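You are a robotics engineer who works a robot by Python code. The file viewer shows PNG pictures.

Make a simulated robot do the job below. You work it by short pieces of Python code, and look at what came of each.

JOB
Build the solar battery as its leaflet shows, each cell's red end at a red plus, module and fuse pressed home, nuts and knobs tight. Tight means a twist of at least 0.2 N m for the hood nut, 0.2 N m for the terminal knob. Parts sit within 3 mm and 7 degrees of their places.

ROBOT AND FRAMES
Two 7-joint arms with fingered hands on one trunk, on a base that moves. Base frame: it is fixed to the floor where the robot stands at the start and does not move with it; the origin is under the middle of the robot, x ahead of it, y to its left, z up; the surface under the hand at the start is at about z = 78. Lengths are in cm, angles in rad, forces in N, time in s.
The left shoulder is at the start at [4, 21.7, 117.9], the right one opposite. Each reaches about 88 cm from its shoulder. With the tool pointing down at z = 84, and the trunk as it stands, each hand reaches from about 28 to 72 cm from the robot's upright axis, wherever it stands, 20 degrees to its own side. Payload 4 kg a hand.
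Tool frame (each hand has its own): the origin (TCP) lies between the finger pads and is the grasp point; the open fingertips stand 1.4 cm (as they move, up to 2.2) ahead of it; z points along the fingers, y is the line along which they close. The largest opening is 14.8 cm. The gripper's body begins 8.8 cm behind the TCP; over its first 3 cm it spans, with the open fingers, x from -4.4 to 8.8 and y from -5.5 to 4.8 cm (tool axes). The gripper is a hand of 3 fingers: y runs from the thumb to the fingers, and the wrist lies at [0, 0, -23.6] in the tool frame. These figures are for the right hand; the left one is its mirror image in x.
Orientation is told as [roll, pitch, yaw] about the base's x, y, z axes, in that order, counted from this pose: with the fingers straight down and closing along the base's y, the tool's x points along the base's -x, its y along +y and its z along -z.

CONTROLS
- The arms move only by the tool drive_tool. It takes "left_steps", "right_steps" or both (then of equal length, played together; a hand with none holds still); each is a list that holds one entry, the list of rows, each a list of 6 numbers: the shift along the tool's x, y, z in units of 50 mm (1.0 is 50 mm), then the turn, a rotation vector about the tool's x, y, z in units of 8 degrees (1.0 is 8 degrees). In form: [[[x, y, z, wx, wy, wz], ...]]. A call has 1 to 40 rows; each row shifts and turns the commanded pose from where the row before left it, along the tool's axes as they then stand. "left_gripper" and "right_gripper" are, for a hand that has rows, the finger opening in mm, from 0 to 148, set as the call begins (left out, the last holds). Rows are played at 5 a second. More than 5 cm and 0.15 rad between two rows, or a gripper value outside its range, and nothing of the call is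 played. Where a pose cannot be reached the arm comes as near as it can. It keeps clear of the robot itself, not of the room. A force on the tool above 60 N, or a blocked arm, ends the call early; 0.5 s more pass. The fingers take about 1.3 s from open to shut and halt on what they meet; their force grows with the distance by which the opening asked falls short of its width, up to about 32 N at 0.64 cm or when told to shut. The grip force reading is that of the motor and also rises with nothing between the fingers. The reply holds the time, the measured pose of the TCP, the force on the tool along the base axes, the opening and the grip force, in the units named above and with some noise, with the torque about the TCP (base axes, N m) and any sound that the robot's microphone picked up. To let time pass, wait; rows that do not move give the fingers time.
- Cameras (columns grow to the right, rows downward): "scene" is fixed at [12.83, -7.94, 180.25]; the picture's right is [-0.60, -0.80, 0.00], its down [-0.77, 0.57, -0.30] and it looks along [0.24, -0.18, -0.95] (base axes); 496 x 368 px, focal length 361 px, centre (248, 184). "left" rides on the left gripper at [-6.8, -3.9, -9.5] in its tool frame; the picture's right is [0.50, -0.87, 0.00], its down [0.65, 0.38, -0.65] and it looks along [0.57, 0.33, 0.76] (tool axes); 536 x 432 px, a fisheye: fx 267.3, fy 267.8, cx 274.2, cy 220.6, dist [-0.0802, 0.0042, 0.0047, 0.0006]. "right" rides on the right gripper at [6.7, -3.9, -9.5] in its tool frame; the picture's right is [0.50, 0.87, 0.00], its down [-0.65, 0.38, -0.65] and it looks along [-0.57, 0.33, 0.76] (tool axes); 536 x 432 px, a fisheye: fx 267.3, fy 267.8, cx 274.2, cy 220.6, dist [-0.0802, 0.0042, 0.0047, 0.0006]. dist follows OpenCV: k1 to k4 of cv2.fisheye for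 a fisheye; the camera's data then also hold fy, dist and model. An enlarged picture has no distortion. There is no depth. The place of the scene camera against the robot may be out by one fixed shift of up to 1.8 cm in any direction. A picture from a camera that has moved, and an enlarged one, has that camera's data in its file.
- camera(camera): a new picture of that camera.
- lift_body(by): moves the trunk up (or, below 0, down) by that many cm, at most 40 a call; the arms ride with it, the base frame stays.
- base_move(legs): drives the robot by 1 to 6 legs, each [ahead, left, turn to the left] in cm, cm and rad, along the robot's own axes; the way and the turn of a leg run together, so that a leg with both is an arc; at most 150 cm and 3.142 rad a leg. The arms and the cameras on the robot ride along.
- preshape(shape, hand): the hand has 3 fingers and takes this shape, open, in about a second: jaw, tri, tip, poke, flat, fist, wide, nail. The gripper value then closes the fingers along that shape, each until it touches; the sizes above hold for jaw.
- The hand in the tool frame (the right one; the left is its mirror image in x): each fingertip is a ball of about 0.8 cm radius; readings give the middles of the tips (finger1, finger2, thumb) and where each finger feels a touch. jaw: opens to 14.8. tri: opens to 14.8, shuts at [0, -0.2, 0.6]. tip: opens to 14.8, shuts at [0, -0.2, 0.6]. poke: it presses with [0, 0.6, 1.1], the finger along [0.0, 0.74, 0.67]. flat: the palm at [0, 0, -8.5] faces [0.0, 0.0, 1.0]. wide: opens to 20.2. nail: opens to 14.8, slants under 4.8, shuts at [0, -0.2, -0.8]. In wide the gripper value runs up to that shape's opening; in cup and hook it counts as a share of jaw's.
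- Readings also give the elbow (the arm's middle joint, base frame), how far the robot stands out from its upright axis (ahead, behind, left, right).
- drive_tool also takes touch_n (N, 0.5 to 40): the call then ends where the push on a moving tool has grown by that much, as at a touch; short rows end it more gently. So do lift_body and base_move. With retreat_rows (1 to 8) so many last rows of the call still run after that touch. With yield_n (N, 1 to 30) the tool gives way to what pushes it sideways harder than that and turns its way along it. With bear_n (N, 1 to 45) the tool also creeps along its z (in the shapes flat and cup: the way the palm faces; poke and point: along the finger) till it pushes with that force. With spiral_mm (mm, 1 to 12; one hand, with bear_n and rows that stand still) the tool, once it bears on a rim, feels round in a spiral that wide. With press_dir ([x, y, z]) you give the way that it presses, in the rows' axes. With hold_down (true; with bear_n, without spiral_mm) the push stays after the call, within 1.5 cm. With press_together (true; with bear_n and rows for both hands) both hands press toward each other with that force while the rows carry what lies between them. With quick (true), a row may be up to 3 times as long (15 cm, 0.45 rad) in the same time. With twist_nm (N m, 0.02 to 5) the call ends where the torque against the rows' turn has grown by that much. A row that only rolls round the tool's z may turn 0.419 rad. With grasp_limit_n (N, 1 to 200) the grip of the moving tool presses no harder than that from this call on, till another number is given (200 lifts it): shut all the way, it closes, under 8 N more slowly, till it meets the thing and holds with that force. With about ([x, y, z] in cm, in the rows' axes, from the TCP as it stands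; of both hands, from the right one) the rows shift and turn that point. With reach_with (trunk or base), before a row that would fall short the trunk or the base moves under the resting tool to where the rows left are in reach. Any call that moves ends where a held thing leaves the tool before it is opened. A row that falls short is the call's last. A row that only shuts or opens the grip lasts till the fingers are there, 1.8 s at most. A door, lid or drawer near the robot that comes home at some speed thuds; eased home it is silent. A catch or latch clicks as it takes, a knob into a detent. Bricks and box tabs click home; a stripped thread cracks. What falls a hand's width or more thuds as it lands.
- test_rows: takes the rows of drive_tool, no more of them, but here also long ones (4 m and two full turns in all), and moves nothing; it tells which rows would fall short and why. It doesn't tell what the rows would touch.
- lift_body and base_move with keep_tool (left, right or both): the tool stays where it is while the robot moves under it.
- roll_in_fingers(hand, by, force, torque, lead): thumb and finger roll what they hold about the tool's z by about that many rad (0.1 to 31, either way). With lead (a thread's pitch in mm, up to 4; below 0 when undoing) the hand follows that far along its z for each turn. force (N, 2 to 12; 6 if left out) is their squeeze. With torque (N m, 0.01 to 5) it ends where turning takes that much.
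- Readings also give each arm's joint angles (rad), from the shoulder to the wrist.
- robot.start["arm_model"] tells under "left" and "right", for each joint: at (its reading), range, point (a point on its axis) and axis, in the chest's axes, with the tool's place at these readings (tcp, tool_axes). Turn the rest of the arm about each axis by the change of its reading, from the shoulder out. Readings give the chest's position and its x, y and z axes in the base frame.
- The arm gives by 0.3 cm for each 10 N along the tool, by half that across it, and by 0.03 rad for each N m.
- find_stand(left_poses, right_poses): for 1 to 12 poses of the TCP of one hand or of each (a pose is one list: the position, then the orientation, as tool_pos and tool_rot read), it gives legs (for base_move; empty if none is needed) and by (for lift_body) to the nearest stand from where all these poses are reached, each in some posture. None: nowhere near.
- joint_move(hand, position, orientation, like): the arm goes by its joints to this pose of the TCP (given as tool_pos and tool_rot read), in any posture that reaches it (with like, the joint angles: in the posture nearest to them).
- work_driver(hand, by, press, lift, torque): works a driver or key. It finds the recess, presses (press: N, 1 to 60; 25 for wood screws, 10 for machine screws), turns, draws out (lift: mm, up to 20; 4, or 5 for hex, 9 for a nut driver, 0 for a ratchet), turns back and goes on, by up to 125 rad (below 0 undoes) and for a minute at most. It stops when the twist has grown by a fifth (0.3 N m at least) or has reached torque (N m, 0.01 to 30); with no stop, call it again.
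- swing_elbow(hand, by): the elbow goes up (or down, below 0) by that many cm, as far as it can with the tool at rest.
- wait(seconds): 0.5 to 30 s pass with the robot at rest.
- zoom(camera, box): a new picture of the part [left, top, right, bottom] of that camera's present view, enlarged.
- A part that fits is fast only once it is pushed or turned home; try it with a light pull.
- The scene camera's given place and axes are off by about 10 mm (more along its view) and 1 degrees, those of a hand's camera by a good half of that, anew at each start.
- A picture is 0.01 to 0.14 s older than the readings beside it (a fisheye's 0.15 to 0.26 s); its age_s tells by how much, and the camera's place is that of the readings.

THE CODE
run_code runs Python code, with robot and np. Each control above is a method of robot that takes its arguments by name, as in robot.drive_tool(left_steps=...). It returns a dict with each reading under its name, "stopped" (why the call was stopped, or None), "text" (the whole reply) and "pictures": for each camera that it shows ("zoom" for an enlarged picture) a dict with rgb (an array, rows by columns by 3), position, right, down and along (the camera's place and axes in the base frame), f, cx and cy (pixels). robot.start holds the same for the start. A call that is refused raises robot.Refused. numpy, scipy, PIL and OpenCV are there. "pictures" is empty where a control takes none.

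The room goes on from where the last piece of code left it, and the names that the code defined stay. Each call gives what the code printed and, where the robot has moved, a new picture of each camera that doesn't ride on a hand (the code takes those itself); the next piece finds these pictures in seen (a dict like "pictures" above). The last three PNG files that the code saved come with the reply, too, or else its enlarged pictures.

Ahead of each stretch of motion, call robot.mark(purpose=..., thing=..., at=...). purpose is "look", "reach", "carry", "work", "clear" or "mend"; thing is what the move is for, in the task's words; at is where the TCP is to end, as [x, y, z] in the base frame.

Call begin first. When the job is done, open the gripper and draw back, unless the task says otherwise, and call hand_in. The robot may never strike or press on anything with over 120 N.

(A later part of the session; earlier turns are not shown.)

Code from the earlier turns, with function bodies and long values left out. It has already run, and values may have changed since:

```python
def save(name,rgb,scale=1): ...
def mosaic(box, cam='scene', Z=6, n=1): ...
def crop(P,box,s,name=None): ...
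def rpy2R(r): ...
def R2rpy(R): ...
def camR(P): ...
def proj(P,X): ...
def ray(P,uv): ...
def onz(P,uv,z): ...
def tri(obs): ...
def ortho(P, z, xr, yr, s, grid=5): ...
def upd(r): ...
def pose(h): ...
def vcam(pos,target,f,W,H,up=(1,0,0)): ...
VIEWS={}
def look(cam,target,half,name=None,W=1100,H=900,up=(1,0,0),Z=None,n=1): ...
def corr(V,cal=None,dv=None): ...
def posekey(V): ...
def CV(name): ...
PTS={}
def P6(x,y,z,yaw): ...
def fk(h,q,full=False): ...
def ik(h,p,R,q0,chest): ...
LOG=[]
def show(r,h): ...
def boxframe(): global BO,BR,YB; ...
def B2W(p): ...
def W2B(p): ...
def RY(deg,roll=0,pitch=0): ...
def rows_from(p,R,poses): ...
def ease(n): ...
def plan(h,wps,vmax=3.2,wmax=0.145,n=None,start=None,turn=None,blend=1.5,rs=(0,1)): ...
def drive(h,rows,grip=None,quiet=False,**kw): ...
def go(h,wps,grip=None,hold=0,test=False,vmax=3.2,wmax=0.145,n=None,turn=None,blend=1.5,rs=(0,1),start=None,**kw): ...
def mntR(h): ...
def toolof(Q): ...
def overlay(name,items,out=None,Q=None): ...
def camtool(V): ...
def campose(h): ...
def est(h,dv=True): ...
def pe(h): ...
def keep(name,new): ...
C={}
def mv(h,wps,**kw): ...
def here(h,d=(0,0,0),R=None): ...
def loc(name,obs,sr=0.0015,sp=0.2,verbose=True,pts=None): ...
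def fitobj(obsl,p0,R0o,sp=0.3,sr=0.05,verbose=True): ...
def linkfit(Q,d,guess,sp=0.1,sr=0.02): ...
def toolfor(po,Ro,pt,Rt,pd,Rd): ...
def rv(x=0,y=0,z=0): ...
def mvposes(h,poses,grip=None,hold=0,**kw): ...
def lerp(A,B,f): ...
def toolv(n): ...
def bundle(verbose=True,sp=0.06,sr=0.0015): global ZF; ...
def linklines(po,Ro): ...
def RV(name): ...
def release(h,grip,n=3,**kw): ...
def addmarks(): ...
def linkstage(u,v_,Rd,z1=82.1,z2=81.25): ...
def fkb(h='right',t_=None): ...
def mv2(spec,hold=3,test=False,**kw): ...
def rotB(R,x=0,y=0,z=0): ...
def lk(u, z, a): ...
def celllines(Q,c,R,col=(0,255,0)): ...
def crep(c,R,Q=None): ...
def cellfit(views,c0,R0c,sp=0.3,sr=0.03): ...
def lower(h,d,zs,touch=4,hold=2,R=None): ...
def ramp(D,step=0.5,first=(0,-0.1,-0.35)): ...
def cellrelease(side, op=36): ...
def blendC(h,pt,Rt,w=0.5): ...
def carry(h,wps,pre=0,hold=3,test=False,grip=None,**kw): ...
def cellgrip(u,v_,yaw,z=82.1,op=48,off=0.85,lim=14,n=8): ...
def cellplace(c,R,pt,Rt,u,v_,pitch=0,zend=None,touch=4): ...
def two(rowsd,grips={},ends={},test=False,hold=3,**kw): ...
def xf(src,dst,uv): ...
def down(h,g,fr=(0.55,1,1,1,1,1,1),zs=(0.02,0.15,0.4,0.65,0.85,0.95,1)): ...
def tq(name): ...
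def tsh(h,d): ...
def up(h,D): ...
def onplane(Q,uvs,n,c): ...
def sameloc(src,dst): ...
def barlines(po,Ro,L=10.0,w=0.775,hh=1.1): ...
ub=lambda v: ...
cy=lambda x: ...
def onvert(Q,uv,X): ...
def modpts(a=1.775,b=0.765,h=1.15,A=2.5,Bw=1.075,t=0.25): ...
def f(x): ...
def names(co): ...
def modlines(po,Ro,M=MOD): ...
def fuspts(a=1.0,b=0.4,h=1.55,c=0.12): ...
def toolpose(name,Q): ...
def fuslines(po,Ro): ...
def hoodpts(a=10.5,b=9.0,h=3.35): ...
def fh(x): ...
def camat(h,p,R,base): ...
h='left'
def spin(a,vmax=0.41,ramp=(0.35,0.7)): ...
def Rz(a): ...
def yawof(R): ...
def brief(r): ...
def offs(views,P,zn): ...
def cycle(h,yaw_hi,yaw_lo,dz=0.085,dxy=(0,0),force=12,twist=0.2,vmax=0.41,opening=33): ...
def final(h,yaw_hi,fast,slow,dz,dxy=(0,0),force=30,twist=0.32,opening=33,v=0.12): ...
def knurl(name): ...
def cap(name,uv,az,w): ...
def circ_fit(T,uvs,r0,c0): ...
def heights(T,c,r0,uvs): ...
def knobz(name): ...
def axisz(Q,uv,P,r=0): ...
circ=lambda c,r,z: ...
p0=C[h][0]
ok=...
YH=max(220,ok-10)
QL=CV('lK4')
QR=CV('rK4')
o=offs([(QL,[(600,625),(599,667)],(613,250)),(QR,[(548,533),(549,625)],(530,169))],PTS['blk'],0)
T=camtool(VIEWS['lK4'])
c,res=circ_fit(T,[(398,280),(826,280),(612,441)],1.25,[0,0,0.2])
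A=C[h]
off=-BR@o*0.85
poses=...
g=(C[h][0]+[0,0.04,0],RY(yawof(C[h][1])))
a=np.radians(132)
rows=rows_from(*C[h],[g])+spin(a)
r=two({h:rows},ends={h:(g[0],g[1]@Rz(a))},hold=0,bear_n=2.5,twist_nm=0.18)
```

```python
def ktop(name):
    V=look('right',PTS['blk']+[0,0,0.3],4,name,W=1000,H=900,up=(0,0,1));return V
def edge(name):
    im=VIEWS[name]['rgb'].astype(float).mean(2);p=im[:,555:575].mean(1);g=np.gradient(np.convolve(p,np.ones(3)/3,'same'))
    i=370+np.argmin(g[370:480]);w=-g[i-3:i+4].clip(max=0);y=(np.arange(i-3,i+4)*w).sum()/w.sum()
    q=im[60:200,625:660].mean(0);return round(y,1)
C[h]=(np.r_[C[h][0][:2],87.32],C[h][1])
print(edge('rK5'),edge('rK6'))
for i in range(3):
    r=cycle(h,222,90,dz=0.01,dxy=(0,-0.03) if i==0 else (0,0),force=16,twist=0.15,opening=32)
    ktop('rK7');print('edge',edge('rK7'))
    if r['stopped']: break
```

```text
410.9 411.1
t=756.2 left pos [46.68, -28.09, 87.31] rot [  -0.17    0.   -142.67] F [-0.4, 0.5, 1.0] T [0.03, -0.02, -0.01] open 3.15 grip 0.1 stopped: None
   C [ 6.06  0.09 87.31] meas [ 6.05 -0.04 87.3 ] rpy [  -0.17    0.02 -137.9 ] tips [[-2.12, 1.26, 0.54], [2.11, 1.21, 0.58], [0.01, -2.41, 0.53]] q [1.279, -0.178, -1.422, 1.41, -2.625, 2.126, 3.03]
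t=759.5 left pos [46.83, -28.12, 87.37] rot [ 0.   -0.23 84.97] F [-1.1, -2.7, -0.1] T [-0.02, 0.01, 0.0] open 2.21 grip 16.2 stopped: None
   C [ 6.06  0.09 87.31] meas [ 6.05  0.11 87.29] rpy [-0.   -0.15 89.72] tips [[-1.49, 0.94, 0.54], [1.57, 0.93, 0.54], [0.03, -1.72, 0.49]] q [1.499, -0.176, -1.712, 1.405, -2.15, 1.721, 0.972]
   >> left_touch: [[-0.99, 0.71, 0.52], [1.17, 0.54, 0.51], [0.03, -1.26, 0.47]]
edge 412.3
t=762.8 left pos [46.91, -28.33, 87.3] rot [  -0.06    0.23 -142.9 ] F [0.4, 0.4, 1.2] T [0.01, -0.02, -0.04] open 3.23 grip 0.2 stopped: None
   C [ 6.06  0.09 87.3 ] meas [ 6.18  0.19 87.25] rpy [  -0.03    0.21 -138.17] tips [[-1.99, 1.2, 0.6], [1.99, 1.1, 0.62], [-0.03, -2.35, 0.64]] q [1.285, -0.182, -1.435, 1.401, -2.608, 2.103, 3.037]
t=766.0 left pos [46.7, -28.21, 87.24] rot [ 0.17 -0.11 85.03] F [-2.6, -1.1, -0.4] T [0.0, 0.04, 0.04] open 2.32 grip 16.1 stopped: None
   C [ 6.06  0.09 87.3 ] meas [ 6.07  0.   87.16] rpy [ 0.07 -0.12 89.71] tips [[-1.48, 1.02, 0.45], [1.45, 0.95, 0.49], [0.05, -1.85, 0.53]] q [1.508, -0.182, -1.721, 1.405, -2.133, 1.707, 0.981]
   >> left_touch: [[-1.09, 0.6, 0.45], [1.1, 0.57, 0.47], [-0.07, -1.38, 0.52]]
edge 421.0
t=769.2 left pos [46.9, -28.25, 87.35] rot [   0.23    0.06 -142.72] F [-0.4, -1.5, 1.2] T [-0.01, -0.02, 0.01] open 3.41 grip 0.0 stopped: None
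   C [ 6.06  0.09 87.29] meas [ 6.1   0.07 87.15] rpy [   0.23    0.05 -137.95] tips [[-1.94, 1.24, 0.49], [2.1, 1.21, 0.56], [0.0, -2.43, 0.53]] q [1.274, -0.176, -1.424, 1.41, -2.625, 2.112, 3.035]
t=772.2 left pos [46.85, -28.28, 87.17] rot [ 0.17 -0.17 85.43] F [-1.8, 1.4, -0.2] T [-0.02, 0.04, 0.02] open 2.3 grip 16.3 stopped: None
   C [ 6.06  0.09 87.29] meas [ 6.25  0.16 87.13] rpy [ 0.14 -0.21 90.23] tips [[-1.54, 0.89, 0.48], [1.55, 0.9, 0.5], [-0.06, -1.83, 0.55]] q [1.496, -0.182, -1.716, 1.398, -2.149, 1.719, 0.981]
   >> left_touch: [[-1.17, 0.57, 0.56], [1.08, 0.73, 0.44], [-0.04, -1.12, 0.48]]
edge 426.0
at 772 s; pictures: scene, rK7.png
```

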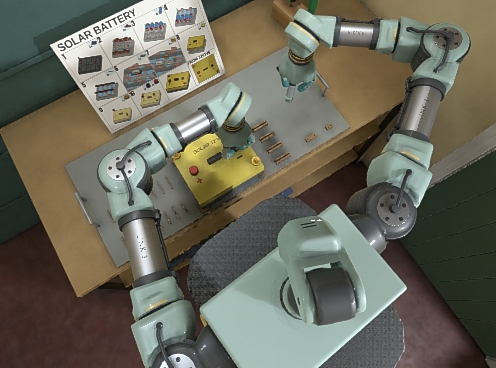

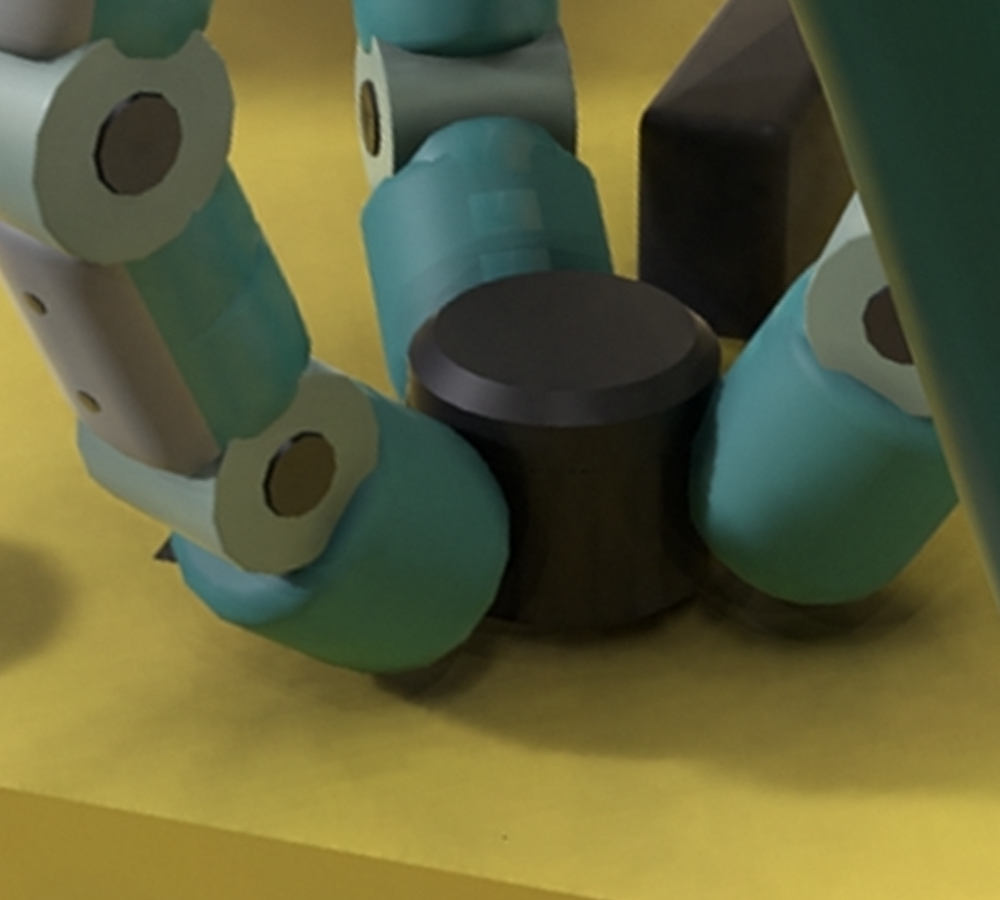

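```python
for i in range(6):
    r=cycle(h,222,90,dz=0.01,dxy=(-0.02,0) if i==0 else (0,0),force=16,twist=0.15,opening=32)
    ktop('rK8');print('edge',edge('rK8'))
    if r['stopped']: break
knobz('lK8')
```

```text
t=775.4 left pos [46.88, -28.14, 87.26] rot [   0.      0.06 -142.61] F [0.1, 0.2, 0.4] T [0.02, 0.0, -0.01] open 3.17 grip 0.1 stopped: None
   C [ 6.06  0.07 87.28] meas [ 5.99  0.1  87.23] rpy [  -0.02    0.04 -137.85] tips [[-1.98, 1.2, 0.64], [2.03, 1.19, 0.6], [0.03, -2.4, 0.68]] q [1.271, -0.178, -1.421, 1.405, -2.634, 2.122, 3.025]
t=778.6 left pos [46.66, -28.17, 87.23] rot [-0.11  0.06 85.2 ] F [-2.1, -2.2, -0.3] T [0.0, 0.05, 0.0] open 2.19 grip 16.3 stopped: None
   C [ 6.06  0.07 87.28] meas [ 6.01  0.02 87.15] rpy [-0.08  0.07 89.92] tips [[-1.45, 1.03, 0.59], [1.49, 0.8, 0.55], [0.0, -1.76, 0.44]] q [1.497, -0.178, -1.709, 1.407, -2.154, 1.719, 0.977]
   >> left_touch: [[-1.16, 0.69, 0.66], [1.1, 0.66, 0.72], [-0.02, -1.26, 0.56]]
edge 425.4
t=781.9 left pos [46.72, -28.2, 87.22] rot [   0.17    0.   -142.67] F [-0.1, -0.2, -0.1] T [0.0, 0.02, -0.02] open 3.18 grip 0.1 stopped: None
   C [ 6.06  0.07 87.27] meas [ 6.08  0.01 87.16] rpy [   0.15   -0.04 -137.91] tips [[-2.18, 1.18, 0.56], [2.02, 1.23, 0.55], [-0.08, -2.28, 0.55]] q [1.276, -0.176, -1.431, 1.408, -2.616, 2.103, 3.039]
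t=785.2 left pos [46.83, -28.21, 87.17] rot [-0.11 -0.06 85.37] F [-0.7, 0.3, -1.1] T [0.02, -0.03, -0.01] open 2.14 grip 11.0 stopped: None
   C [ 6.06  0.07 87.27] meas [ 6.09  0.07 87.17] rpy [-0.13 -0.09 90.13] tips [[-1.58, 0.9, 0.49], [1.51, 0.88, 0.44], [-0.02, -1.79, 0.57]] q [1.487, -0.18, -1.703, 1.405, -2.173, 1.733, 0.977]
   >> left_touch: [[-1.08, 0.72, 0.54], [1.11, 0.56, 0.52], [-0.04, -1.33, 0.49]]
edge 431.9
t=789.1 left pos [46.83, -28.11, 87.33] rot [   0.      0.   -142.84] F [0.4, 0.4, -0.8] T [0.04, -0.01, -0.01] open 3.09 grip 0.1 stopped: None
   C [ 6.06  0.07 87.26] meas [ 6.13  0.13 87.28] rpy [  -0.01    0.01 -138.06] tips [[-2.12, 1.16, 0.59], [2.14, 1.24, 0.59], [0.03, -2.37, 0.6]] q [1.274, -0.18, -1.422, 1.403, -2.627, 2.117, 3.026]
t=792.0 left pos [46.68, -28.15, 87.21] rot [-0.17  0.11 85.14] F [-0.3, -2.3, 1.4] T [-0.04, 0.01, 0.02] open 2.16 grip 16.1 stopped: None
   C [ 6.06  0.07 87.26] meas [ 6.2  -0.09 87.17] rpy [-0.13  0.08 89.85] tips [[-1.48, 0.89, 0.46], [1.49, 0.79, 0.49], [-0.03, -1.83, 0.63]] q [1.504, -0.176, -1.714, 1.412, -2.145, 1.714, 0.983]
   >> left_touch: [[-1.03, 0.6, 0.47], [1.05, 0.68, 0.43], [0.15, -1.32, 0.66]]
edge 435.9
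t=795.2 left pos [46.82, -28.29, 87.15] rot [  -0.17   -0.23 -142.84] F [0.1, 0.2, 0.4] T [0.02, 0.02, 0.01] open 3.3 grip 0.0 stopped: None
   C [ 6.06  0.07 87.25] meas [ 6.15  0.14 87.16] rpy [  -0.15   -0.24 -138.07] tips [[-1.95, 1.01, 0.47], [2.16, 1.07, 0.61], [-0.02, -2.41, 0.48]] q [1.274, -0.18, -1.417, 1.4, -2.627, 2.124, 3.016]
t=798.2 left pos [46.75, -28.13, 87.12] rot [-0.17  0.   85.37] F [-1.7, -1.7, 0.9] T [-0.02, 0.01, 0.04] open 2.34 grip 16.1 stopped: None
   C [ 6.06  0.07 87.25] meas [ 6.16  0.02 86.97] rpy [-0.2   0.01 90.08] tips [[-1.53, 1.02, 0.53], [1.6, 0.77, 0.52], [0.06, -1.79, 0.46]] q [1.485, -0.178, -1.705, 1.407, -2.171, 1.728, 0.979]
   >> left_touch: [[-1.11, 0.73, 0.41], [0.96, 0.64, 0.55], [0.03, -1.3, 0.45]]
edge 443.2
t=801.5 left pos [46.81, -28.06, 87.29] rot [   0.11    0.17 -142.61] F [0.3, 0.3, 0.2] T [-0.02, -0.03, 0.01] open 3.16 grip 0.1 stopped: None
   C [ 6.06  0.07 87.24] meas [ 6.11  0.02 87.19] rpy [   0.09    0.12 -137.88] tips [[-1.97, 1.21, 0.62], [2.08, 1.23, 0.57], [-0.04, -2.38, 0.55]] q [1.281, -0.178, -1.429, 1.41, -2.62, 2.112, 3.04]
t=804.8 left pos [46.9, -28.18, 87.09] rot [ 0.17 -0.11 85.26] F [-0.9, 1.8, -0.8] T [-0.01, 0.01, 0.02] open 2.01 grip 16.1 stopped: None
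   C [ 6.06  0.07 87.24] meas [ 6.08  0.13 87.04] rpy [ 0.09 -0.09 89.98] tips [[-1.42, 0.89, 0.62], [1.61, 0.9, 0.59], [-0.04, -1.79, 0.59]] q [1.506, -0.18, -1.714, 1.401, -2.14, 1.717, 0.976]
   >> left_touch: [[-1.11, 0.74, 0.64], [1.19, 0.54, 0.58], [-0.08, -1.24, 0.59]]
edge 442.9
t=808.1 left pos [46.92, -28.23, 87.09] rot [   0.23    0.11 -142.55] F [-0.3, 1.0, 0.0] T [0.04, -0.03, 0.01] open 3.18 grip 0.0 stopped: None
   C [ 6.06  0.07 87.23] meas [ 6.15  0.21 87.03] rpy [   0.19    0.04 -137.76] tips [[-2.05, 1.17, 0.6], [2.11, 1.2, 0.61], [-0.07, -2.47, 0.49]] q [1.265, -0.18, -1.414, 1.405, -2.644, 2.126, 3.023]
t=811.4 left pos [46.63, -28.22, 87.05] rot [ 0.11  0.   85.14] F [-0.2, -2.2, -1.0] T [-0.03, 0.02, 0.05] open 2.12 grip 16.0 stopped: None
   C [ 6.06  0.07 87.23] meas [ 6.12 -0.07 87.04] rpy [ 0.1   0.02 89.86] tips [[-1.49, 1.04, 0.48], [1.47, 0.93, 0.56], [-0.01, -1.83, 0.6]] q [1.482, -0.176, -1.7, 1.405, -2.173, 1.733, 0.97]
   >> left_touch: [[-1.03, 0.74, 0.55], [0.96, 0.64, 0.6], [0.08, -1.27, 0.66]]
edge 452.9
at 811 s; pictures: scene, rK8.png, lK8.png
```

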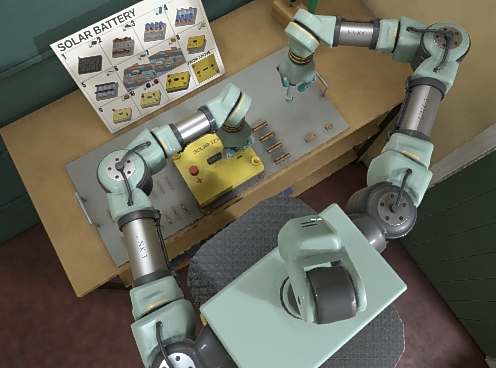

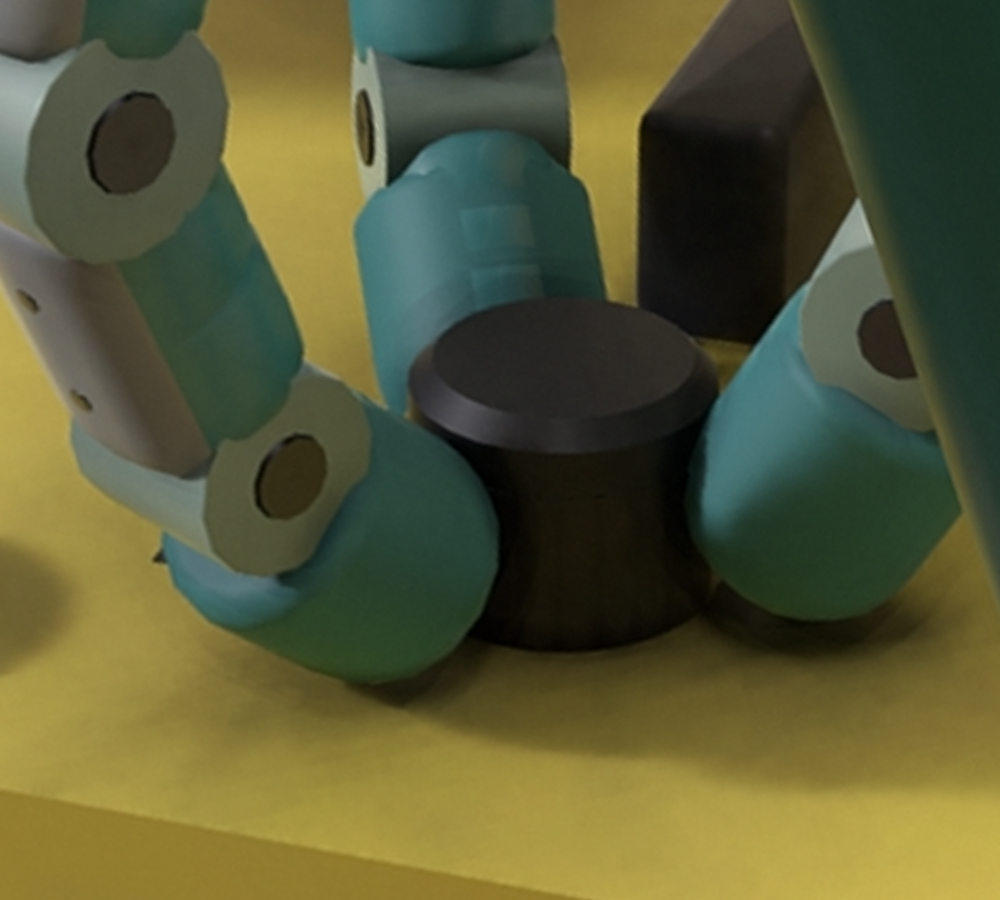

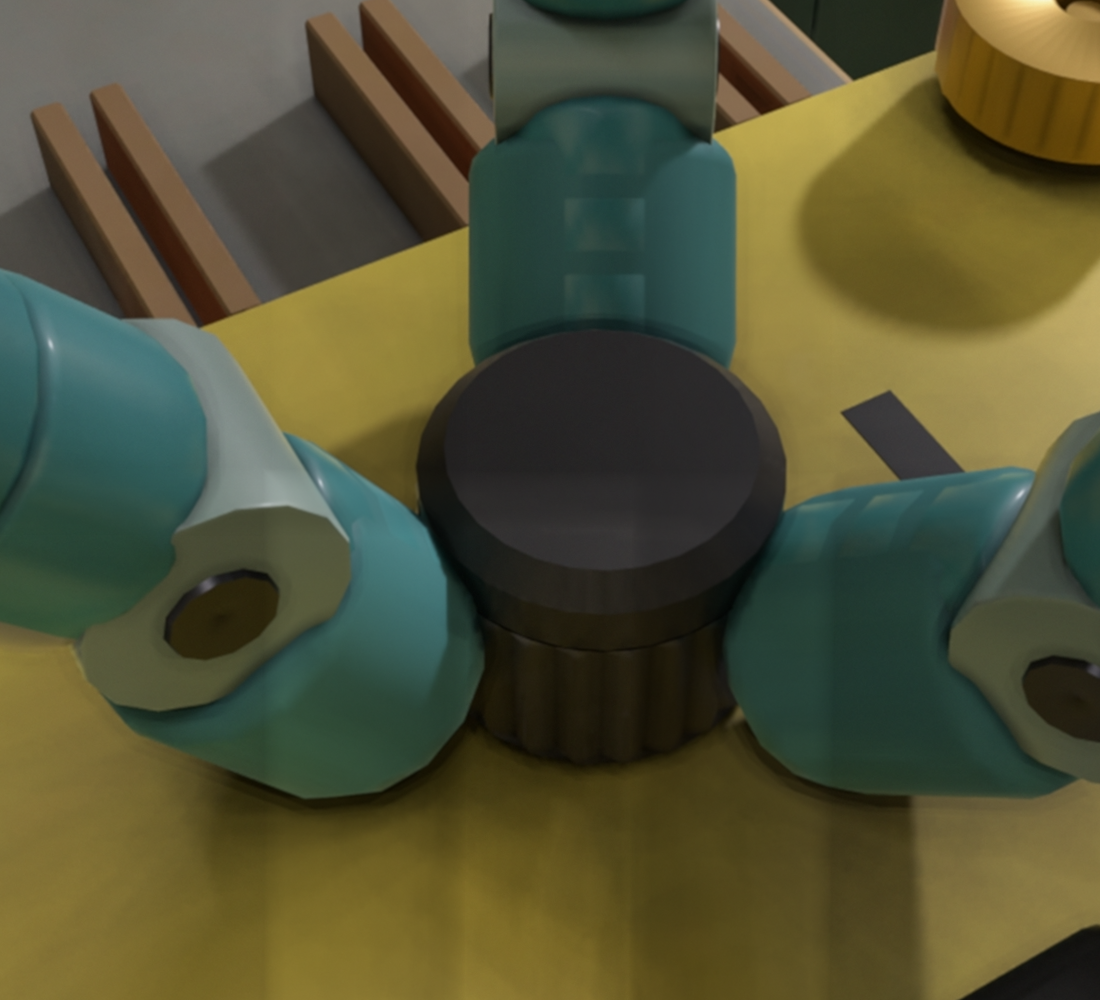

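```python
r=cycle(h,222,90,dz=0.02,force=16,twist=0.15,opening=32)
if not r['stopped']:
    r=final(h,222,0,132,0.04,force=18,twist=0.27,v=0.12,opening=32)
brief(r);ktop('rK9');print('edge',edge('rK9'));knobz('lK9')
```

```text
t=814.6 left pos [46.81, -28.03, 87.45] rot [   0.23    0.   -142.72] F [0.5, -1.1, -0.3] T [0.01, 0.01, 0.02] open 3.22 grip 0.0 stopped: None
   C [ 6.06  0.07 87.21] meas [ 5.99  0.11 87.26] rpy [   0.13   -0.02 -137.97] tips [[-1.99, 1.16, 0.53], [2.11, 1.2, 0.58], [0.07, -2.43, 0.53]] q [1.276, -0.176, -1.422, 1.408, -2.625, 2.117, 3.03]
t=817.9 left pos [46.76, -28.22, 87.06] rot [ 0.   -0.4  85.08] F [-2.6, -0.7, -0.3] T [-0.01, 0.01, 0.05] open 2.29 grip 15.8 stopped: None
   C [ 6.06  0.07 87.21] meas [ 6.23  0.07 87.05] rpy [ 0.   -0.37 89.81] tips [[-1.66, 0.87, 0.52], [1.53, 0.8, 0.5], [0.0, -1.76, 0.48]] q [1.501, -0.183, -1.712, 1.4, -2.149, 1.724, 0.972]
   >> left_touch: [[-1.16, 0.76, 0.46], [1.1, 0.46, 0.53], [0.07, -1.18, 0.54]]
t=821.1 left pos [46.77, -28.16, 87.0] rot [  -0.23   -0.06 -142.72] F [-0.9, 0.1, 0.3] T [0.02, 0.01, 0.01] open 3.04 grip 0.1 stopped: None
   C [ 6.06  0.07 87.17] meas [ 6.16 -0.03 86.95] rpy [  -0.23   -0.11 -138.05] tips [[-2.2, 1.17, 0.55], [2.2, 1.15, 0.69], [0.03, -2.37, 0.6]] q [1.279, -0.18, -1.433, 1.4, -2.609, 2.105, 3.033]
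t=823.2 left pos [46.76, -28.15, 86.96] rot [  -0.29   -0.06 -143.01] F [-2.1, -0.7, -0.3] T [0.01, 0.03, -0.02] open 2.12 grip 18.4 stopped: None
   >> left_mean force: [-0.85, 0.1, 0.07]
   >> left_touch: [[-1.08, 0.76, 0.59], [1.12, 0.6, 0.52], [-0.1, -1.3, 0.6]]
   >> right_mean force: [0.0, 0.03, -0.12]
   C [ 6.06  0.07 87.17] meas [ 6.15 -0.04 86.9 ] rpy [  -0.28   -0.12 -138.27] tips [[-1.68, 0.95, 0.55], [1.54, 0.88, 0.49], [-0.04, -1.8, 0.59]]
t=828.0 left pos [46.82, -28.11, 86.99] rot [  0.06  -0.11 109.78] F [-0.9, -0.3, 1.4] T [0.01, -0.01, 0.23] open 2.02 grip 17.8 stopped: stopped in row 18 (left hand): the torque grew by the amount asked; the commanded pose is now the measured one
   C [ 6.05  0.1  86.94] meas [ 6.05  0.1  86.94] rpy [  0.11  -0.19 114.56] tips [[-1.42, 1.0, 0.59], [1.66, 0.62, 0.62], [-0.02, -1.7, 0.48]] q [1.459, -0.175, -1.67, 1.398, -2.22, 1.778, 1.374]
   >> left_touch: [[-1.0, 0.72, 0.57], [1.2, 0.47, 0.57], [-0.04, -1.19, 0.46]]
turned 107.44448294907663
time_s: 828.0
left_tool_pos: [46.82, -28.11, 86.99]
left_tool_rot: [0.001, -0.002, 1.916]
left_force: [-0.9, -0.3, 1.4]
left_wrist_torque: [0.01, -0.01, 0.23]
left_opening: 2.02
left_finger_force: 17.8
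left_fingertips: [[-1.42, 1.0, 0.59], [1.66, 0.62, 0.62], [-0.02, -1.7, 0.48]]
left_touch: [[-1.0, 0.72, 0.57], [1.2, 0.47, 0.57], [-0.04, -1.19, 0.46]]
left_joint angles: [1.459, -0.175, -1.67, 1.398, -2.22, 1.778, 1.374]
left joints allow a turn about the tool's z of: [4.363, -1.92]
stopped in row 18 (left hand): the torque grew by the amount asked; the commanded pose is now the measured one
edge 457.2
at 828 s; pictures: scene, rK9.png, lK9.png
```

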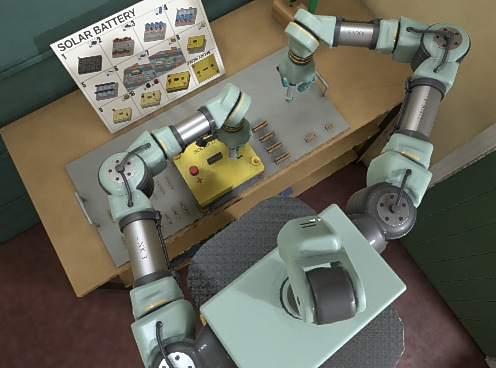

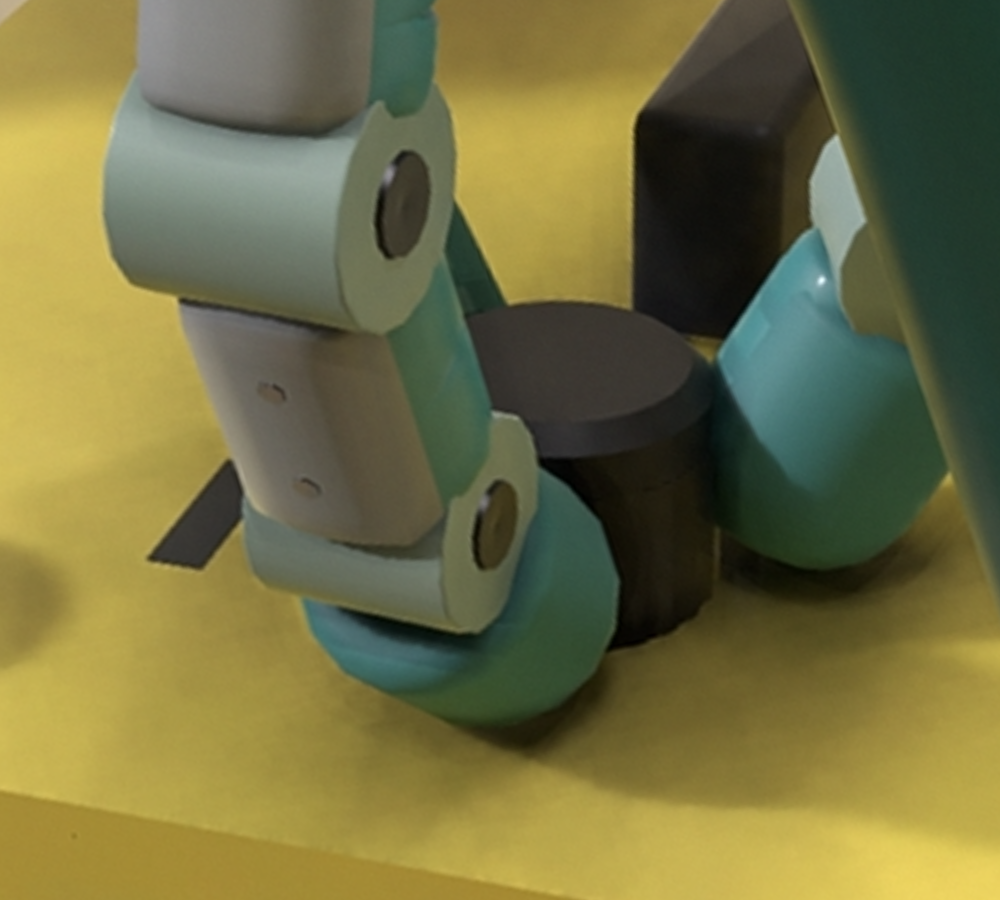

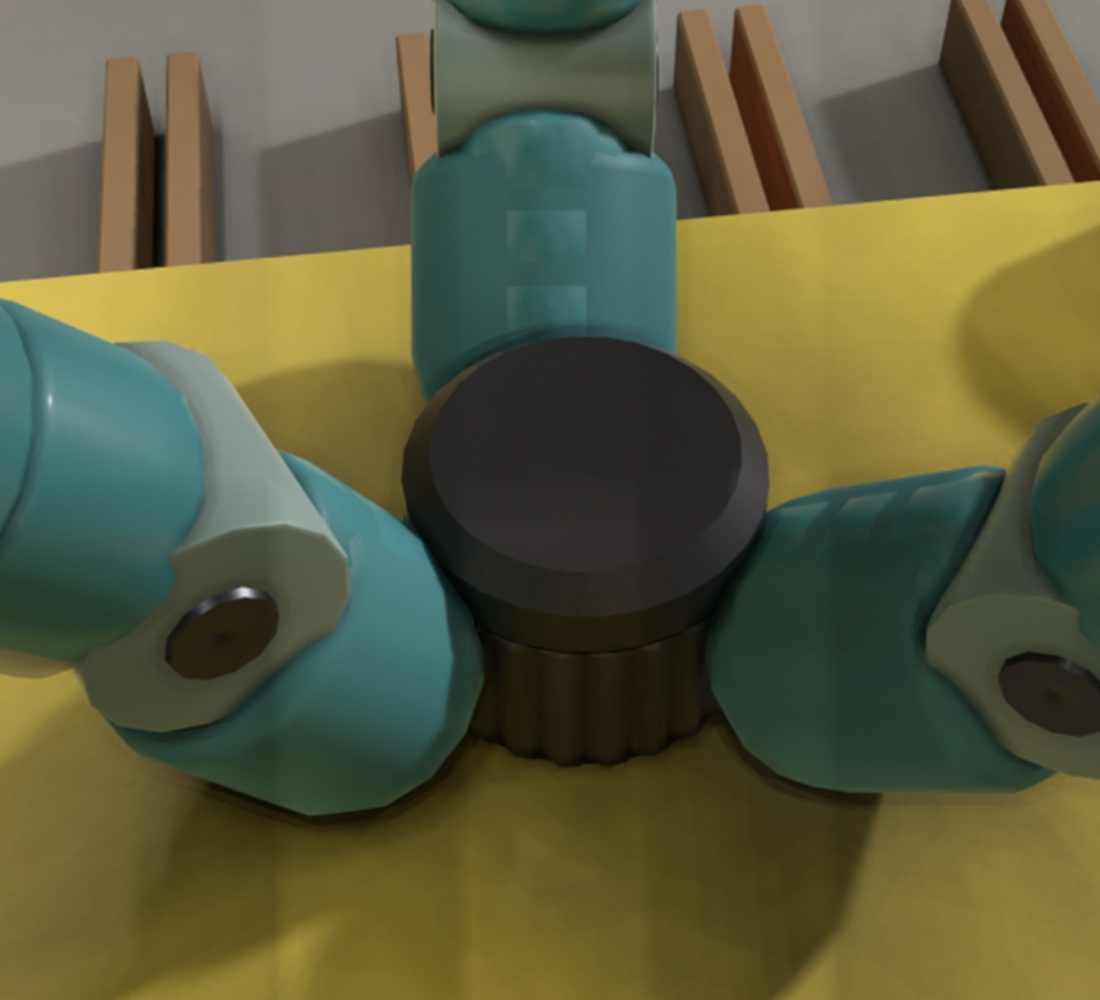

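```python
a=np.radians(12);y0=yawof(C[h][1])
r=two({h:spin(a,vmax=0.06,ramp=())},ends={h:(C[h][0],C[h][1]@Rz(a))},hold=0,twist_nm=0.07)
brief(r);print('turned',y0-yawof(C[h][1]))
```

```text
t=829.0 left pos [46.8, -28.12, 86.96] rot [  0.17  -0.34 107.72] F [0.1, -1.0, 0.0] T [0.04, -0.03, 0.27] open 2.03 grip 18.4 stopped: stopped in row 3 (left hand): the torque grew by the amount asked; the commanded pose is now the measured one
   C [ 6.17  0.18 86.9 ] meas [ 6.17  0.18 86.9 ] rpy [  0.17  -0.35 112.51] tips [[-1.49, 0.84, 0.55], [1.6, 0.81, 0.54], [-0.02, -1.7, 0.48]] q [1.463, -0.178, -1.677, 1.395, -2.21, 1.772, 1.339]
   >> left_touch: [[-1.05, 0.57, 0.63], [1.16, 0.62, 0.49], [-0.05, -1.21, 0.45]]
time_s: 829.0
left_tool_pos: [46.8, -28.12, 86.96]
left_tool_rot: [0.003, -0.006, 1.88]
left_force: [0.1, -1.0, 0.0]
left_wrist_torque: [0.04, -0.03, 0.27]
left_opening: 2.03
left_finger_force: 18.4
left_fingertips: [[-1.49, 0.84, 0.55], [1.6, 0.81, 0.54], [-0.02, -1.7, 0.48]]
left_touch: [[-1.05, 0.57, 0.63], [1.16, 0.62, 0.49], [-0.05, -1.21, 0.45]]
left_joint angles: [1.463, -0.178, -1.677, 1.395, -2.21, 1.772, 1.339]
left joints allow a turn about the tool's z of: [4.363, -1.92]
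stopped in row 3 (left hand): the torque grew by the amount asked; the commanded pose is now the measured one
turned 2.0502269843135537
at 829 s; pictures: scene
```

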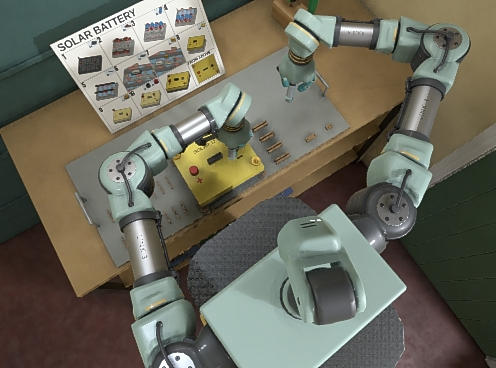

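```python
g=(B2W([-24,2,96]),RY(112))
p0=C[h][0]
rows=[[0]*6]*2+plan(h,[p0+[0,0,5.5],B2W([-3,0.5,95]),g],start=C[h],blend=2.5)
two({h:rows},test=True)
robot.mark(purpose='clear',thing='black terminal knob',at=g[0].tolist())
r=two({h:rows},grips={h:45},ends={h:g},hold=2)
V=look('scene',B2W([0,0,85]),15,'sF',W=1100,H=950,up=tuple(BR@[0,1,0]))
V=look('left',B2W([0,0,84.5]),16,'lF',W=1200,H=700,up=(0,0,1))
V=look('right',B2W([2,0,84.5]),15,'rF',W=1200,H=700,up=(0,0,1))
```

```text
20 every row is in reach
left fingertips at the last pose, as now bent (base frame): [[50.0, 2.9, 95.4], [51.0, 0.0, 95.5], [53.0, 2.2, 95.5]]
t=834.4 left pos [51.2, 1.82, 96.07] rot [  0.11  -0.11 106.8 ] F [-0.3, 0.0, -0.3] T [0.0, 0.03, 0.02] open 4.53 grip 0.0 stopped: None
   C [-24.   2.  96.] meas [-24.15   2.03  96.01] rpy [  0.09  -0.12 111.54] tips [[-2.66, 1.58, 0.57], [2.62, 1.52, 0.58], [-0.07, -3.07, 0.66]] q [1.684, 0.611, -1.672, 1.895, -2.068, 1.822, 0.995]
   >> left_mean force: [0.01, -0.08, 0.2]
   >> right_mean force: [0.03, -0.03, -0.23]
at 834 s; pictures: scene, sF.png, lF.png, rF.png
```

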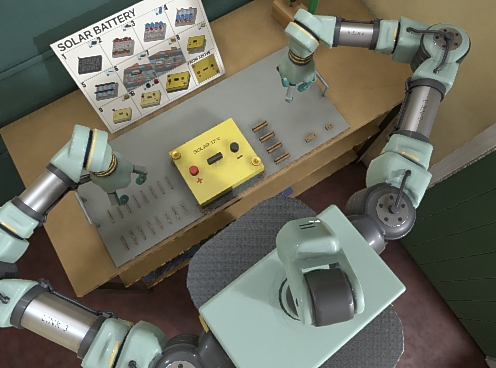

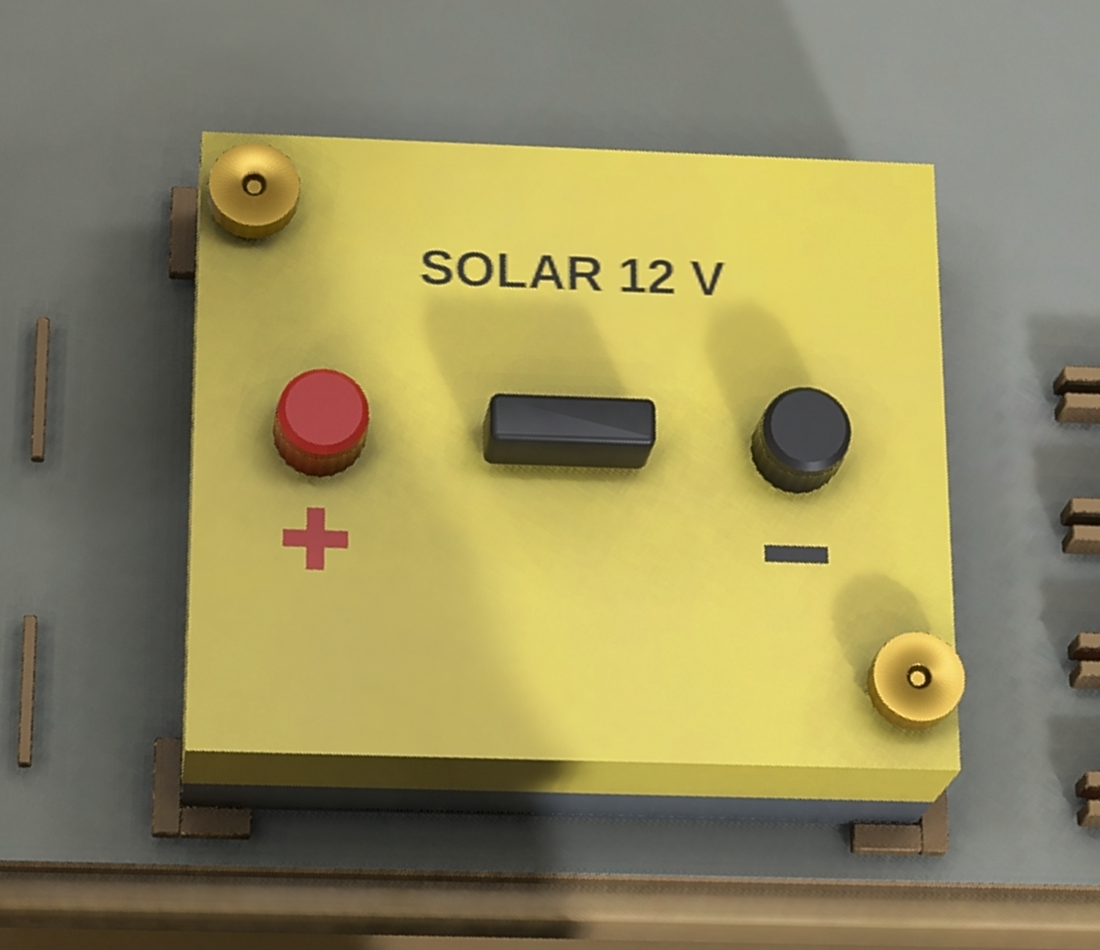

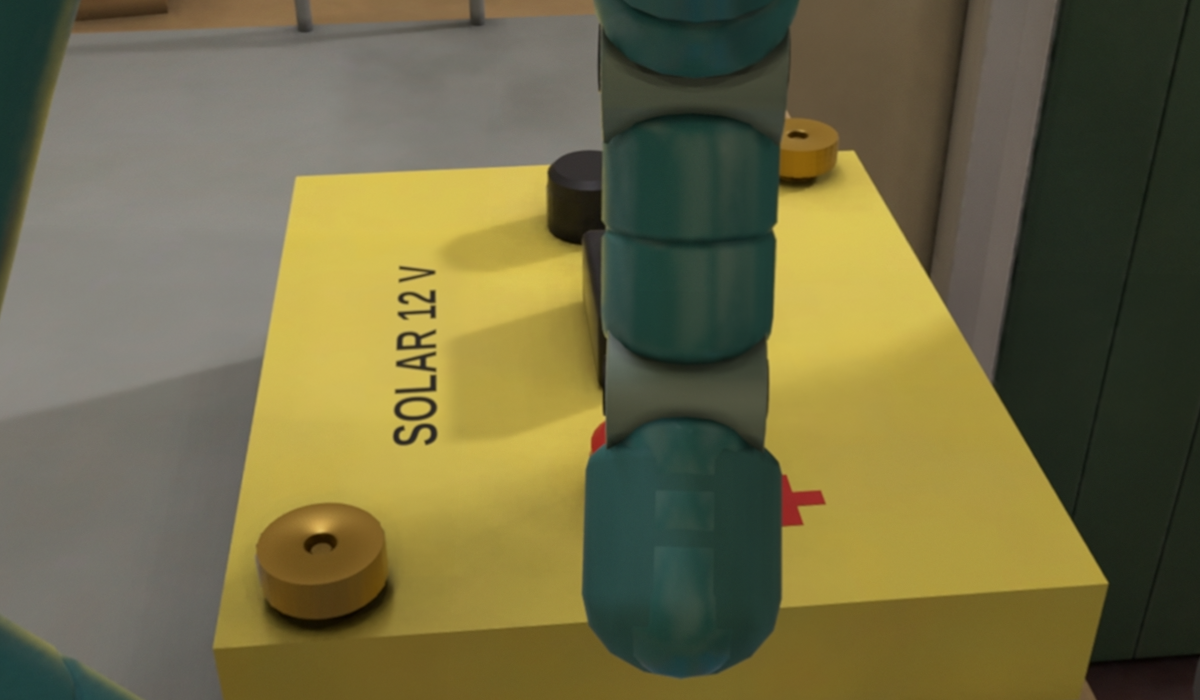

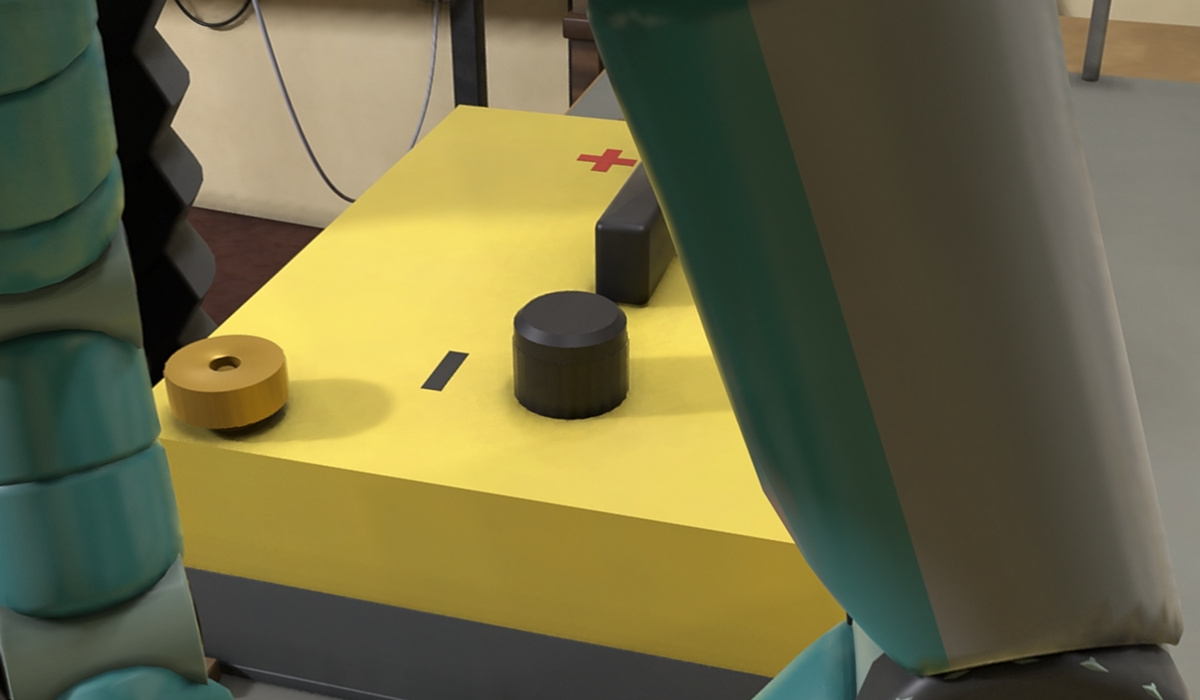

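```python
V=look('scene',B2W([-1,9,80]),44,'sAll',W=1500,H=800,up=tuple(BR@[0,1,0]))
print([l for t in LOG for l in t.split('\n') if any(w in l.lower() for w in ('crack','thud','sound','heard'))][-10:])
```

```text
['heard: snap', 'heard: snap']
at 834 s; pictures: sAll.png
```

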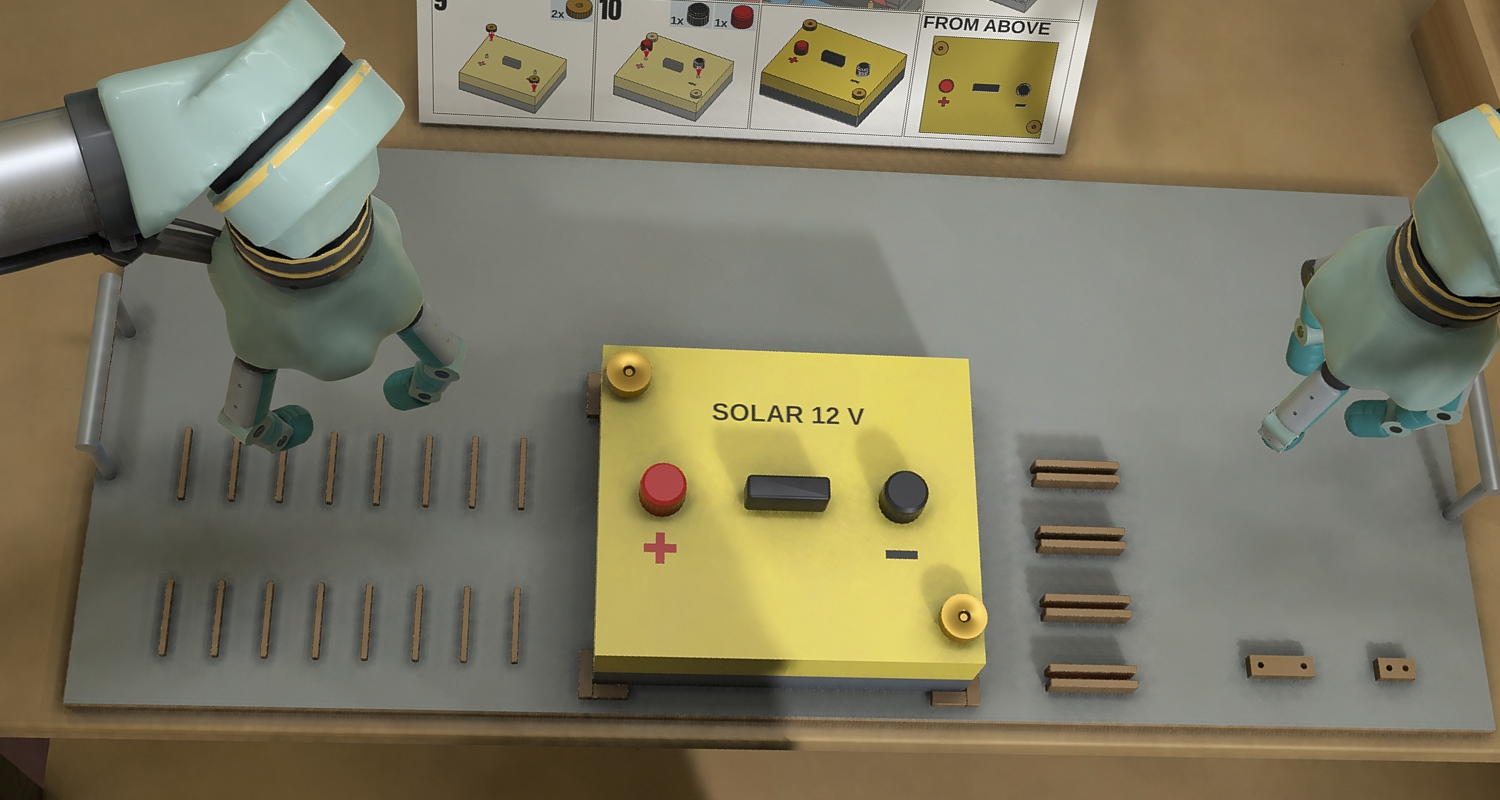

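Request:
hand_in()

```text
Handed in.
```

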